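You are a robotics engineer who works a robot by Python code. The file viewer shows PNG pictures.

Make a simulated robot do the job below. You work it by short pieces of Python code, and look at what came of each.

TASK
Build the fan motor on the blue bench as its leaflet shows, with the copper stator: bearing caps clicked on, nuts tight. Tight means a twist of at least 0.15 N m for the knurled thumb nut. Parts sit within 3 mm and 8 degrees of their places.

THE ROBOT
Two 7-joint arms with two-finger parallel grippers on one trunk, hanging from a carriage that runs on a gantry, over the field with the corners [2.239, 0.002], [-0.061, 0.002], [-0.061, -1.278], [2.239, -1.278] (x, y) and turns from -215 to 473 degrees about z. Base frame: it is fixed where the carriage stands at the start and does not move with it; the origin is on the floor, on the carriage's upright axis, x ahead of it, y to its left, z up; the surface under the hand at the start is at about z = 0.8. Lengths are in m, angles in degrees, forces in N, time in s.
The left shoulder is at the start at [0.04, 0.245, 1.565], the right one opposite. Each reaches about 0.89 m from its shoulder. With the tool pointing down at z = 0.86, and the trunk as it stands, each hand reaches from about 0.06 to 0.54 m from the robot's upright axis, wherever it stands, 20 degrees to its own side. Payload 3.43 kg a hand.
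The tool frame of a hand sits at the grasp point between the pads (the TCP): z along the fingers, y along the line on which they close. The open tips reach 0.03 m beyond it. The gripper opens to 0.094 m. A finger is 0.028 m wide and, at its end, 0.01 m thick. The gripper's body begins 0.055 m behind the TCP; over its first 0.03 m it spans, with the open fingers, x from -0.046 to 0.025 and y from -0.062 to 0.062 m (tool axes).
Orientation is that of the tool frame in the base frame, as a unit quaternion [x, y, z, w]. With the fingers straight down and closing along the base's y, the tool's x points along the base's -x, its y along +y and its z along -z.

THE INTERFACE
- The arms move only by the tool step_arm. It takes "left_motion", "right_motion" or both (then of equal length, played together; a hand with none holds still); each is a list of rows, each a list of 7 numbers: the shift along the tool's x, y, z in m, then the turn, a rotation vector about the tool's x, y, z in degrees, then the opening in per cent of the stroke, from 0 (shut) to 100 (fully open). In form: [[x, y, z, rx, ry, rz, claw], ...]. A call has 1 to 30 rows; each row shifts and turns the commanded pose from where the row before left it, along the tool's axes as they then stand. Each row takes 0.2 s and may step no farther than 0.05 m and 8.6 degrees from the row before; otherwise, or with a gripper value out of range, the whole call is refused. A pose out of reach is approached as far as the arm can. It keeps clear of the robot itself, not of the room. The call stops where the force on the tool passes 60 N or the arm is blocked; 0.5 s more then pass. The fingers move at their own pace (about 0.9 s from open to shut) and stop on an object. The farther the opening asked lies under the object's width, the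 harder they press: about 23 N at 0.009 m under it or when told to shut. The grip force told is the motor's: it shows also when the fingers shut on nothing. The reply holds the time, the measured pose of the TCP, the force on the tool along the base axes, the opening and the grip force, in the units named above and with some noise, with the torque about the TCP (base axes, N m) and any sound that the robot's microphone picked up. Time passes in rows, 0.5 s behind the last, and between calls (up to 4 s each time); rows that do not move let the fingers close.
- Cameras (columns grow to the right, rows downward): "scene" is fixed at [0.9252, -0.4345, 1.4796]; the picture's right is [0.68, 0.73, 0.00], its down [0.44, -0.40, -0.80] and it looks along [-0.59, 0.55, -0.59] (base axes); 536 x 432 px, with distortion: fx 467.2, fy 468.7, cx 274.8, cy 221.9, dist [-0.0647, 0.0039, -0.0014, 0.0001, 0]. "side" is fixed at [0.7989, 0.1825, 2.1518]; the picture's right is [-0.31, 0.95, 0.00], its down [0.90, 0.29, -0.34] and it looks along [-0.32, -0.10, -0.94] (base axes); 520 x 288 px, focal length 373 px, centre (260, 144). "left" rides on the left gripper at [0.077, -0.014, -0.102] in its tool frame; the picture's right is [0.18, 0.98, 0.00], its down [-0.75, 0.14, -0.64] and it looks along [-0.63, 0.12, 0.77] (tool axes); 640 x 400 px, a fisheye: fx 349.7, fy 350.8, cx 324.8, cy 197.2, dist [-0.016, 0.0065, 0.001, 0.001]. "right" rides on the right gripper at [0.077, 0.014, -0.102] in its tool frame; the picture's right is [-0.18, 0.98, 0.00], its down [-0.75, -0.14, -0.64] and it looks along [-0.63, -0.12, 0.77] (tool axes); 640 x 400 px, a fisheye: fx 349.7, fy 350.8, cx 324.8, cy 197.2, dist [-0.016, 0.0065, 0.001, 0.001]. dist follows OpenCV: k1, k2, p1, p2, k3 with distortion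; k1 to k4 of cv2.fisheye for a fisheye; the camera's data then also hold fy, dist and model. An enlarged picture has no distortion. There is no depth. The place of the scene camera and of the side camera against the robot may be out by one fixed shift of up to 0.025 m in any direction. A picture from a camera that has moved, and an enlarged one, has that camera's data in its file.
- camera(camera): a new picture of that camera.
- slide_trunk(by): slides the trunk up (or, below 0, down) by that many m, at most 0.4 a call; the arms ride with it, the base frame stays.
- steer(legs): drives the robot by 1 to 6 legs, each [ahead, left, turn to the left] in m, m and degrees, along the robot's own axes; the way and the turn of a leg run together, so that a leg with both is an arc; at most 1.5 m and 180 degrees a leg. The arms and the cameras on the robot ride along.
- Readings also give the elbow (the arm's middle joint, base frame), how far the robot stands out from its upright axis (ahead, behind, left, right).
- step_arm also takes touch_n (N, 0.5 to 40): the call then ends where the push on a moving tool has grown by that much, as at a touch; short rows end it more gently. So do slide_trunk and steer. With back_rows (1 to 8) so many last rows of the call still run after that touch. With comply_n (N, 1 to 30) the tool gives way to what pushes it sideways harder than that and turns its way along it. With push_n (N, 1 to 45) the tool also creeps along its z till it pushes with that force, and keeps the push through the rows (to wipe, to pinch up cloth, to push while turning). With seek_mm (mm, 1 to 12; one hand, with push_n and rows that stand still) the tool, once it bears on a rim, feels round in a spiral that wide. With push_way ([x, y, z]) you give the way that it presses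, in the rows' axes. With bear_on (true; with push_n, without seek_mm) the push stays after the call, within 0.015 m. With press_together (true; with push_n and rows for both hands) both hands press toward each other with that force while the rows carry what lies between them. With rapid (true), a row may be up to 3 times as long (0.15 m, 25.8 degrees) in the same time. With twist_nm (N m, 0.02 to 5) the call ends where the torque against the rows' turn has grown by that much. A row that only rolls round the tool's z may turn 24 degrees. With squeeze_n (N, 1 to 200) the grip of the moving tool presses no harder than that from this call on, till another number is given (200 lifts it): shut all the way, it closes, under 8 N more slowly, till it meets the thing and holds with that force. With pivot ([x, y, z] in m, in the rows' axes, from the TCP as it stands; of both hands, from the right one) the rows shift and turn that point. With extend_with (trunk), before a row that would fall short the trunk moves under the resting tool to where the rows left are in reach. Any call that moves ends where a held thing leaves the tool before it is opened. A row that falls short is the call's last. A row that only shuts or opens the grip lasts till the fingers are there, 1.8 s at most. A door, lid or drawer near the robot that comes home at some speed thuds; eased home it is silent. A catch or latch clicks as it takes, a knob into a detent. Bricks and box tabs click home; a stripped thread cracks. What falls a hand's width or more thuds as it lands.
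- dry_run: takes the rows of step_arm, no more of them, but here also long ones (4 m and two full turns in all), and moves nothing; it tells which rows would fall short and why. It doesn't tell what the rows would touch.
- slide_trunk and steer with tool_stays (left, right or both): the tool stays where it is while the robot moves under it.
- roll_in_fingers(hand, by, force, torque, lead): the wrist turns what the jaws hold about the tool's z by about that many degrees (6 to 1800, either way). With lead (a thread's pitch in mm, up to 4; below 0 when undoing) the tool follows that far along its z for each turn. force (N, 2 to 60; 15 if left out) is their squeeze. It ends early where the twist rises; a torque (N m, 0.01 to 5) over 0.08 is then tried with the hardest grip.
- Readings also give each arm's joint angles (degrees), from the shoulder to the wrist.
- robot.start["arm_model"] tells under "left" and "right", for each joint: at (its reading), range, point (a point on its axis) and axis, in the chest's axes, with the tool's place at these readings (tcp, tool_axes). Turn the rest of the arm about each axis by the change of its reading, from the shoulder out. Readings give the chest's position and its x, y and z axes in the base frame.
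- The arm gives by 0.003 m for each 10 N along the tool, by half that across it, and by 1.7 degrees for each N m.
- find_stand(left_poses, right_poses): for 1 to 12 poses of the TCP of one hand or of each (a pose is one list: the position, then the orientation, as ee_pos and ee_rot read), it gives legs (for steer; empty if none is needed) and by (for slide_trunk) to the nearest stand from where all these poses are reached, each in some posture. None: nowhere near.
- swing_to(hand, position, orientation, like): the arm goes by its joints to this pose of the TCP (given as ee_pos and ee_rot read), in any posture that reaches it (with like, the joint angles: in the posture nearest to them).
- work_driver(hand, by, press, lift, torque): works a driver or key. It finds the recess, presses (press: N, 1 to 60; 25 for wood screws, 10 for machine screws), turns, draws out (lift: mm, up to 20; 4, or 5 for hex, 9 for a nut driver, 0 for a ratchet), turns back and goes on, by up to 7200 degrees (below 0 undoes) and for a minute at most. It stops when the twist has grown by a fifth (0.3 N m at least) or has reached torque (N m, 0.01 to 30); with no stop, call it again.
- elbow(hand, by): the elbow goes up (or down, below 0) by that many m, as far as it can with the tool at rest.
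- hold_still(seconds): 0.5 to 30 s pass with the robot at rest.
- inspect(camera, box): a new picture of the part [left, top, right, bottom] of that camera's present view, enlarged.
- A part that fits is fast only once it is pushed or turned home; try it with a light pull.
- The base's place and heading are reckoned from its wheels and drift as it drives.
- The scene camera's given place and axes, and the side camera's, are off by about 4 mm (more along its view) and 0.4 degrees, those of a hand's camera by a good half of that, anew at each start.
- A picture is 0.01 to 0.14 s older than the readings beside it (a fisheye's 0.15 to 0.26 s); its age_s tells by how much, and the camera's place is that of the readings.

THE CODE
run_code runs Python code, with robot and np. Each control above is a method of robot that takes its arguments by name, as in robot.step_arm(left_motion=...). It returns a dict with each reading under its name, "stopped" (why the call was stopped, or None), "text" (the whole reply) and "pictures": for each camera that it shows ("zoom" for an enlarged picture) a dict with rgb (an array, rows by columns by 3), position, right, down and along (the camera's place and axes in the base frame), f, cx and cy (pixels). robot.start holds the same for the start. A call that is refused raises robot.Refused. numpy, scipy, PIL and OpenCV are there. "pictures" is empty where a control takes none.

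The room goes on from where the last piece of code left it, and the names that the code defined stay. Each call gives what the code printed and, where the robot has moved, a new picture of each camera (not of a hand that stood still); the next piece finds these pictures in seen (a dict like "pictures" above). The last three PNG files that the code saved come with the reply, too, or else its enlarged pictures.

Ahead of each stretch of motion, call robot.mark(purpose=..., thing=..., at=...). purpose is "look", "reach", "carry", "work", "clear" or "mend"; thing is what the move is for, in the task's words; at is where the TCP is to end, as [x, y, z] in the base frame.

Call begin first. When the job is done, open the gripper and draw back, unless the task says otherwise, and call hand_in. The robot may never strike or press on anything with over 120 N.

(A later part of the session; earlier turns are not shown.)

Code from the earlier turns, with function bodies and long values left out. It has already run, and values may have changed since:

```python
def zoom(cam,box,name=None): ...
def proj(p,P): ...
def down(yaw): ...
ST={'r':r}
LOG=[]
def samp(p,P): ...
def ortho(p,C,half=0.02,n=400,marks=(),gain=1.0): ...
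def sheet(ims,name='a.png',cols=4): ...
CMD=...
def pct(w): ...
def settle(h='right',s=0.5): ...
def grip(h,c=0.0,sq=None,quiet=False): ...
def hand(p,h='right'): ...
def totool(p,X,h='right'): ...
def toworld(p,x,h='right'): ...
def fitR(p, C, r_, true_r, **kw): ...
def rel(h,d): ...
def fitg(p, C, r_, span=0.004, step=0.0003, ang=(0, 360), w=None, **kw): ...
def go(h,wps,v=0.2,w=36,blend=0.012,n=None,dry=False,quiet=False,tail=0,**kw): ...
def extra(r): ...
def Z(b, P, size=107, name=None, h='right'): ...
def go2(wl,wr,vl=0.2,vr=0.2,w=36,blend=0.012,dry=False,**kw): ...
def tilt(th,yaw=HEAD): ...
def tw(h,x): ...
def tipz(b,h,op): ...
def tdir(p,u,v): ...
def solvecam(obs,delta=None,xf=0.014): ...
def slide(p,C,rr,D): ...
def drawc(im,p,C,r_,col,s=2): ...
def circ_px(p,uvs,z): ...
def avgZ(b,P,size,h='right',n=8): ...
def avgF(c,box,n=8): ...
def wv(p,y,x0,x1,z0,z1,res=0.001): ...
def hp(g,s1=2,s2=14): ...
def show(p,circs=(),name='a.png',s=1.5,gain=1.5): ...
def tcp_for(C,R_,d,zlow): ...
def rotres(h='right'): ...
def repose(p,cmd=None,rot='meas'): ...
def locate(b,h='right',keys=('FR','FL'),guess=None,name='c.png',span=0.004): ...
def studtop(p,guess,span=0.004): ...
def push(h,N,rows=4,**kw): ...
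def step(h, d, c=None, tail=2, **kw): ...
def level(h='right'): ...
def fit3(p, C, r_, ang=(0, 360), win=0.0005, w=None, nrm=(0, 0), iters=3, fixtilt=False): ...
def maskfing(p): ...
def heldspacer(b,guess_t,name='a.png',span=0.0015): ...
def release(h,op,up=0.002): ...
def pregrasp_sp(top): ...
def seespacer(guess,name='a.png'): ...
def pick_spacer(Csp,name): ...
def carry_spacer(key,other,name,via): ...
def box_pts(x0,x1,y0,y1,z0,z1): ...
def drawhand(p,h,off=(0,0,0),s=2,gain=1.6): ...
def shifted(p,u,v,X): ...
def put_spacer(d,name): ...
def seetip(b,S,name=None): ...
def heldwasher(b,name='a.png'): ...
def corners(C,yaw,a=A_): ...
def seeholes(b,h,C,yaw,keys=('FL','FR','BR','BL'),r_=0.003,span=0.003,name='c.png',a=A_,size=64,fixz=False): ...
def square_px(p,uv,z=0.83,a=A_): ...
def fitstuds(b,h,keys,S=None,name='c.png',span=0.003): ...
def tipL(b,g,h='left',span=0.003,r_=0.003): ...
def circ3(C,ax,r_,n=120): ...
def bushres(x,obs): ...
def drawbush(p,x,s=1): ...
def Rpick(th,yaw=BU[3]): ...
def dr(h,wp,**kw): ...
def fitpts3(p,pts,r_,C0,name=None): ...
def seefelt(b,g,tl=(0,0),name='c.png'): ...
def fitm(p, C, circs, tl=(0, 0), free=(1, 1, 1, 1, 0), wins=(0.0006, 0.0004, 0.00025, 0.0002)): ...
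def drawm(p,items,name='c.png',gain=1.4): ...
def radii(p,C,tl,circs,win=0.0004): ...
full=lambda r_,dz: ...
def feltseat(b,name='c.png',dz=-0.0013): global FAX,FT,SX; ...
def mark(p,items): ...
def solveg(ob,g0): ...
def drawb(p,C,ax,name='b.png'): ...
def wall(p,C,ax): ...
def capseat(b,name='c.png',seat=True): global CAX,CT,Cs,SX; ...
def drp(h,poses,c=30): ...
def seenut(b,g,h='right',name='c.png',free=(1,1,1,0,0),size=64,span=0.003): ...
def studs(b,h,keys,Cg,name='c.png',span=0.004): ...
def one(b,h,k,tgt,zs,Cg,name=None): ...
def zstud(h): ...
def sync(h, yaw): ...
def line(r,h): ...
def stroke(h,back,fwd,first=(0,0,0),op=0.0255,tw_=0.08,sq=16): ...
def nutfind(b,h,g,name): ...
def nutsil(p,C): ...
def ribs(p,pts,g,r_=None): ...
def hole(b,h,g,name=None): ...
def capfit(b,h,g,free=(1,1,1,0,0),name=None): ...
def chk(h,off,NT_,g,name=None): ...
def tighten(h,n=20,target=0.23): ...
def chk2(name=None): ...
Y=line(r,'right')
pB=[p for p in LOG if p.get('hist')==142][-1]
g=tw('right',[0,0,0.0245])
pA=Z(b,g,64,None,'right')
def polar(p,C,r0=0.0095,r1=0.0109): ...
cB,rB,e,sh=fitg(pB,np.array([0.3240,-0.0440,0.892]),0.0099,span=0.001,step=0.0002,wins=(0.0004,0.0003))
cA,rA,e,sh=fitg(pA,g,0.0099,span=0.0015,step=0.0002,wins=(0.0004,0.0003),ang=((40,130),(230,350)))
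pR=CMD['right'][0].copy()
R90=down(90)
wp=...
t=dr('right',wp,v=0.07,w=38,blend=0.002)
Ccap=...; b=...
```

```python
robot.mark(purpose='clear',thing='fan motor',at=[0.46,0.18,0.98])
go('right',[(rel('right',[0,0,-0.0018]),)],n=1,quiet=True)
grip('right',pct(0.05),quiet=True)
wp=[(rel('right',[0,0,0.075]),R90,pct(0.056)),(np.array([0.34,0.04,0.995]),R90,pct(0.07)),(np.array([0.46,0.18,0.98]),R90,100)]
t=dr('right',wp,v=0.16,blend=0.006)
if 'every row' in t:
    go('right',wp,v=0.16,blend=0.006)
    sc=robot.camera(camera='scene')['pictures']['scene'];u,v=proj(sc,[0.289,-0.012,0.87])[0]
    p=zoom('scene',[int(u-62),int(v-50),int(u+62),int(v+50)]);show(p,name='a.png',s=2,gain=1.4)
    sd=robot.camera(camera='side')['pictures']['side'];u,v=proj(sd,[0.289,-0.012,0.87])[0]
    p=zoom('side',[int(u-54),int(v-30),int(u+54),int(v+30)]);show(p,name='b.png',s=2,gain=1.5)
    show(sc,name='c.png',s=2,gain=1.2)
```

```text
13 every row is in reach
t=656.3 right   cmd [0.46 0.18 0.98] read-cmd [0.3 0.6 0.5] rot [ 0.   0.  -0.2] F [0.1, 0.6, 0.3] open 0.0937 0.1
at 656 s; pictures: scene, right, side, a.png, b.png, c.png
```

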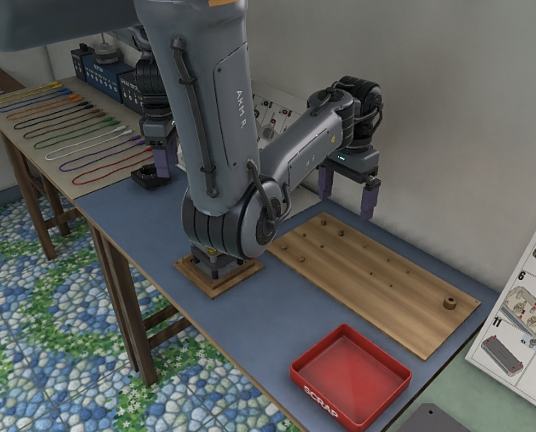

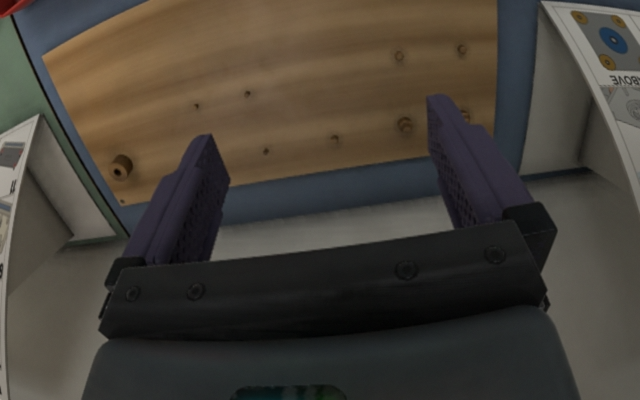

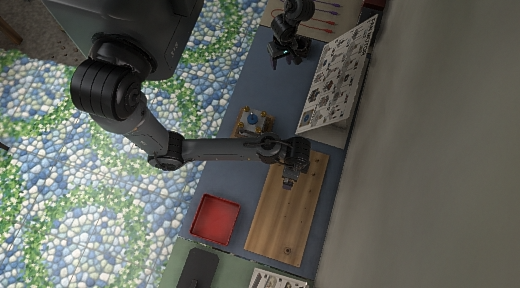

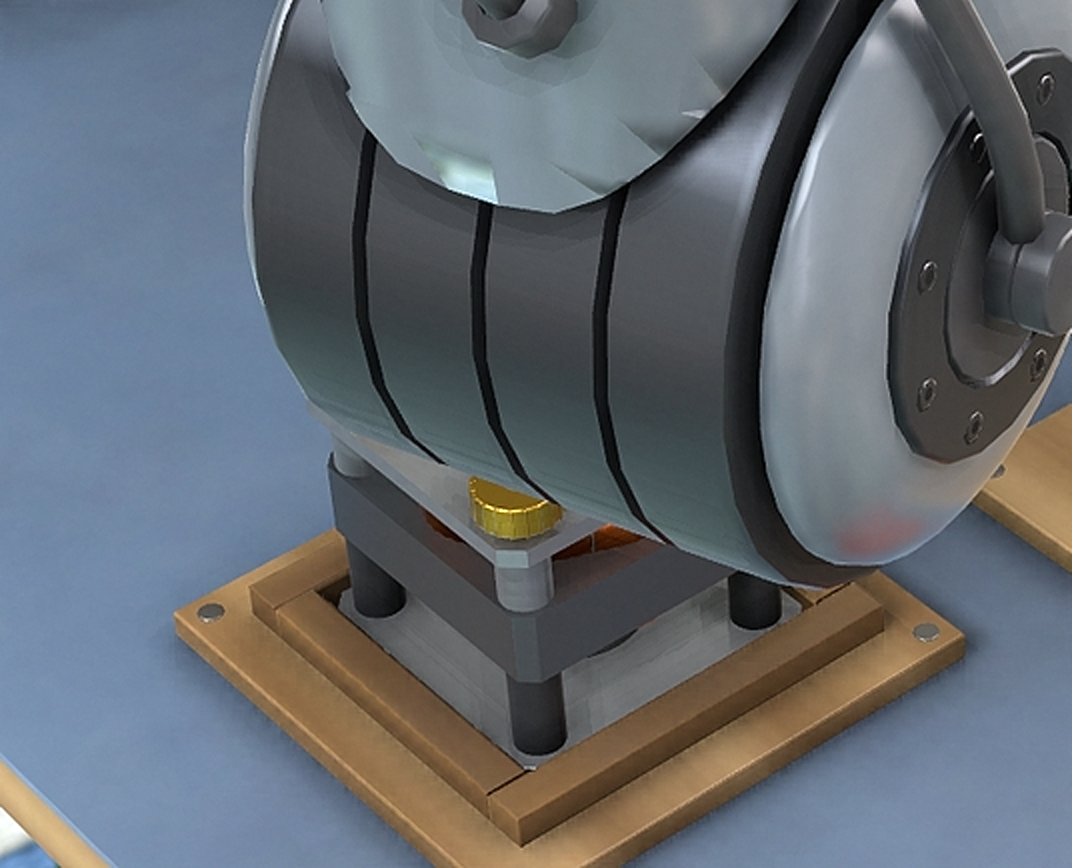

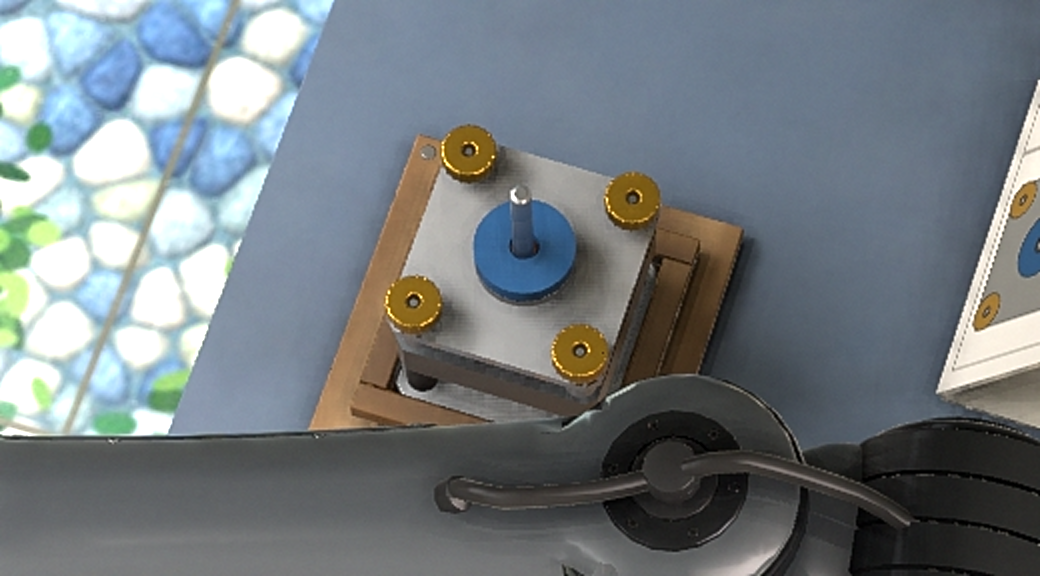

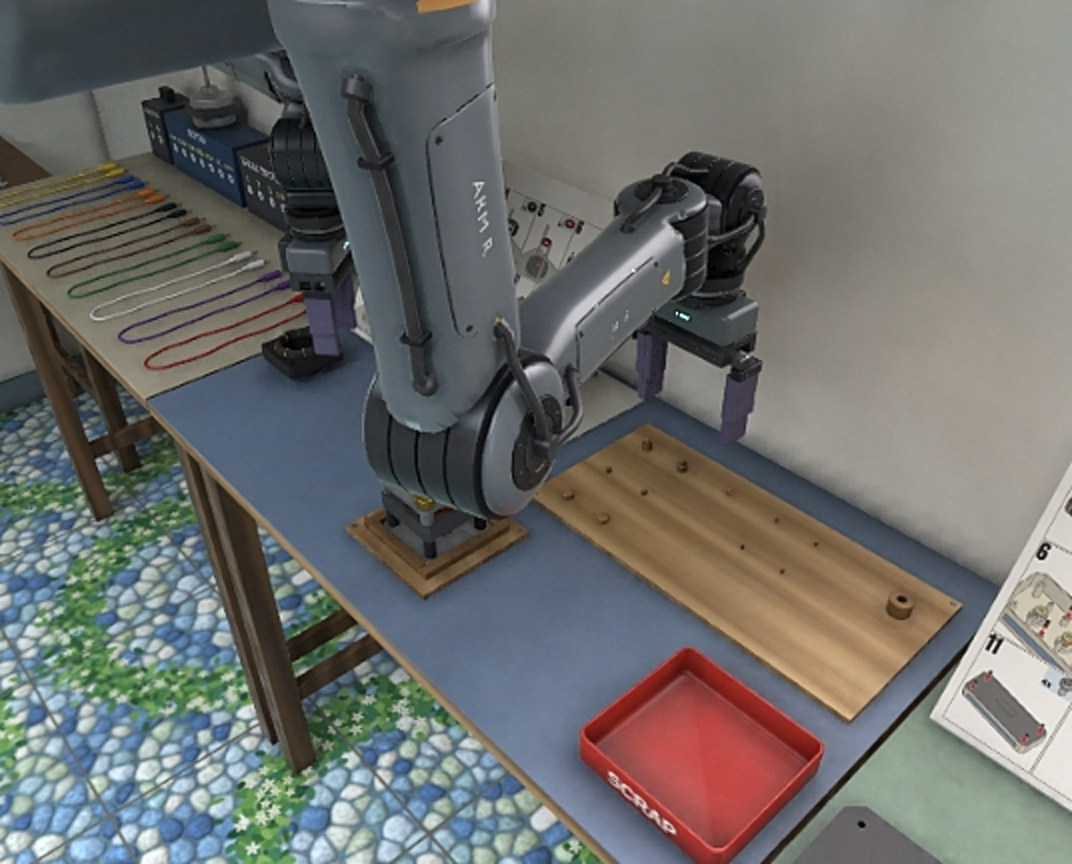

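```python
from PIL import Image
a = robot.camera(camera="scene"); b = robot.camera(camera="side")
Image.fromarray(a["pictures"]["scene"]["rgb"]).resize((1072,864), Image.LANCZOS).save("final_scene.png")
Image.fromarray(b["pictures"]["side"]["rgb"]).resize((1040,576), Image.LANCZOS).save("final_side.png")
print(b["text"][:1500])
```

```text
taken
at 656 s; pictures: final_scene.png, final_side.png
```

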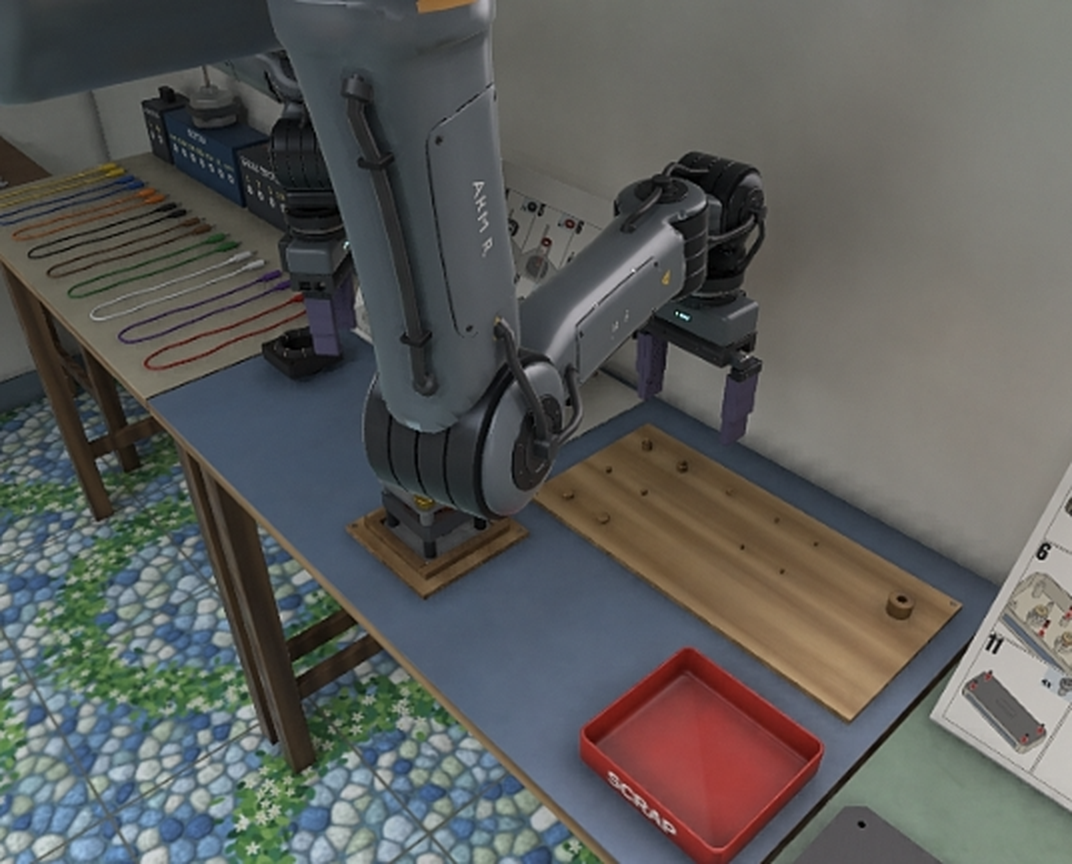

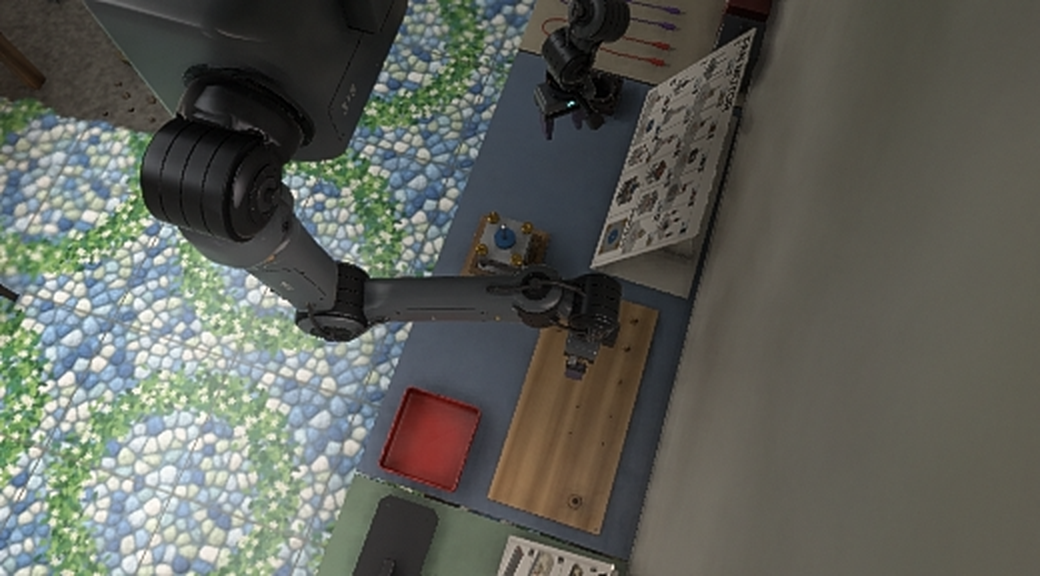

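Request:
hand_in()

```text
Handed in.
```

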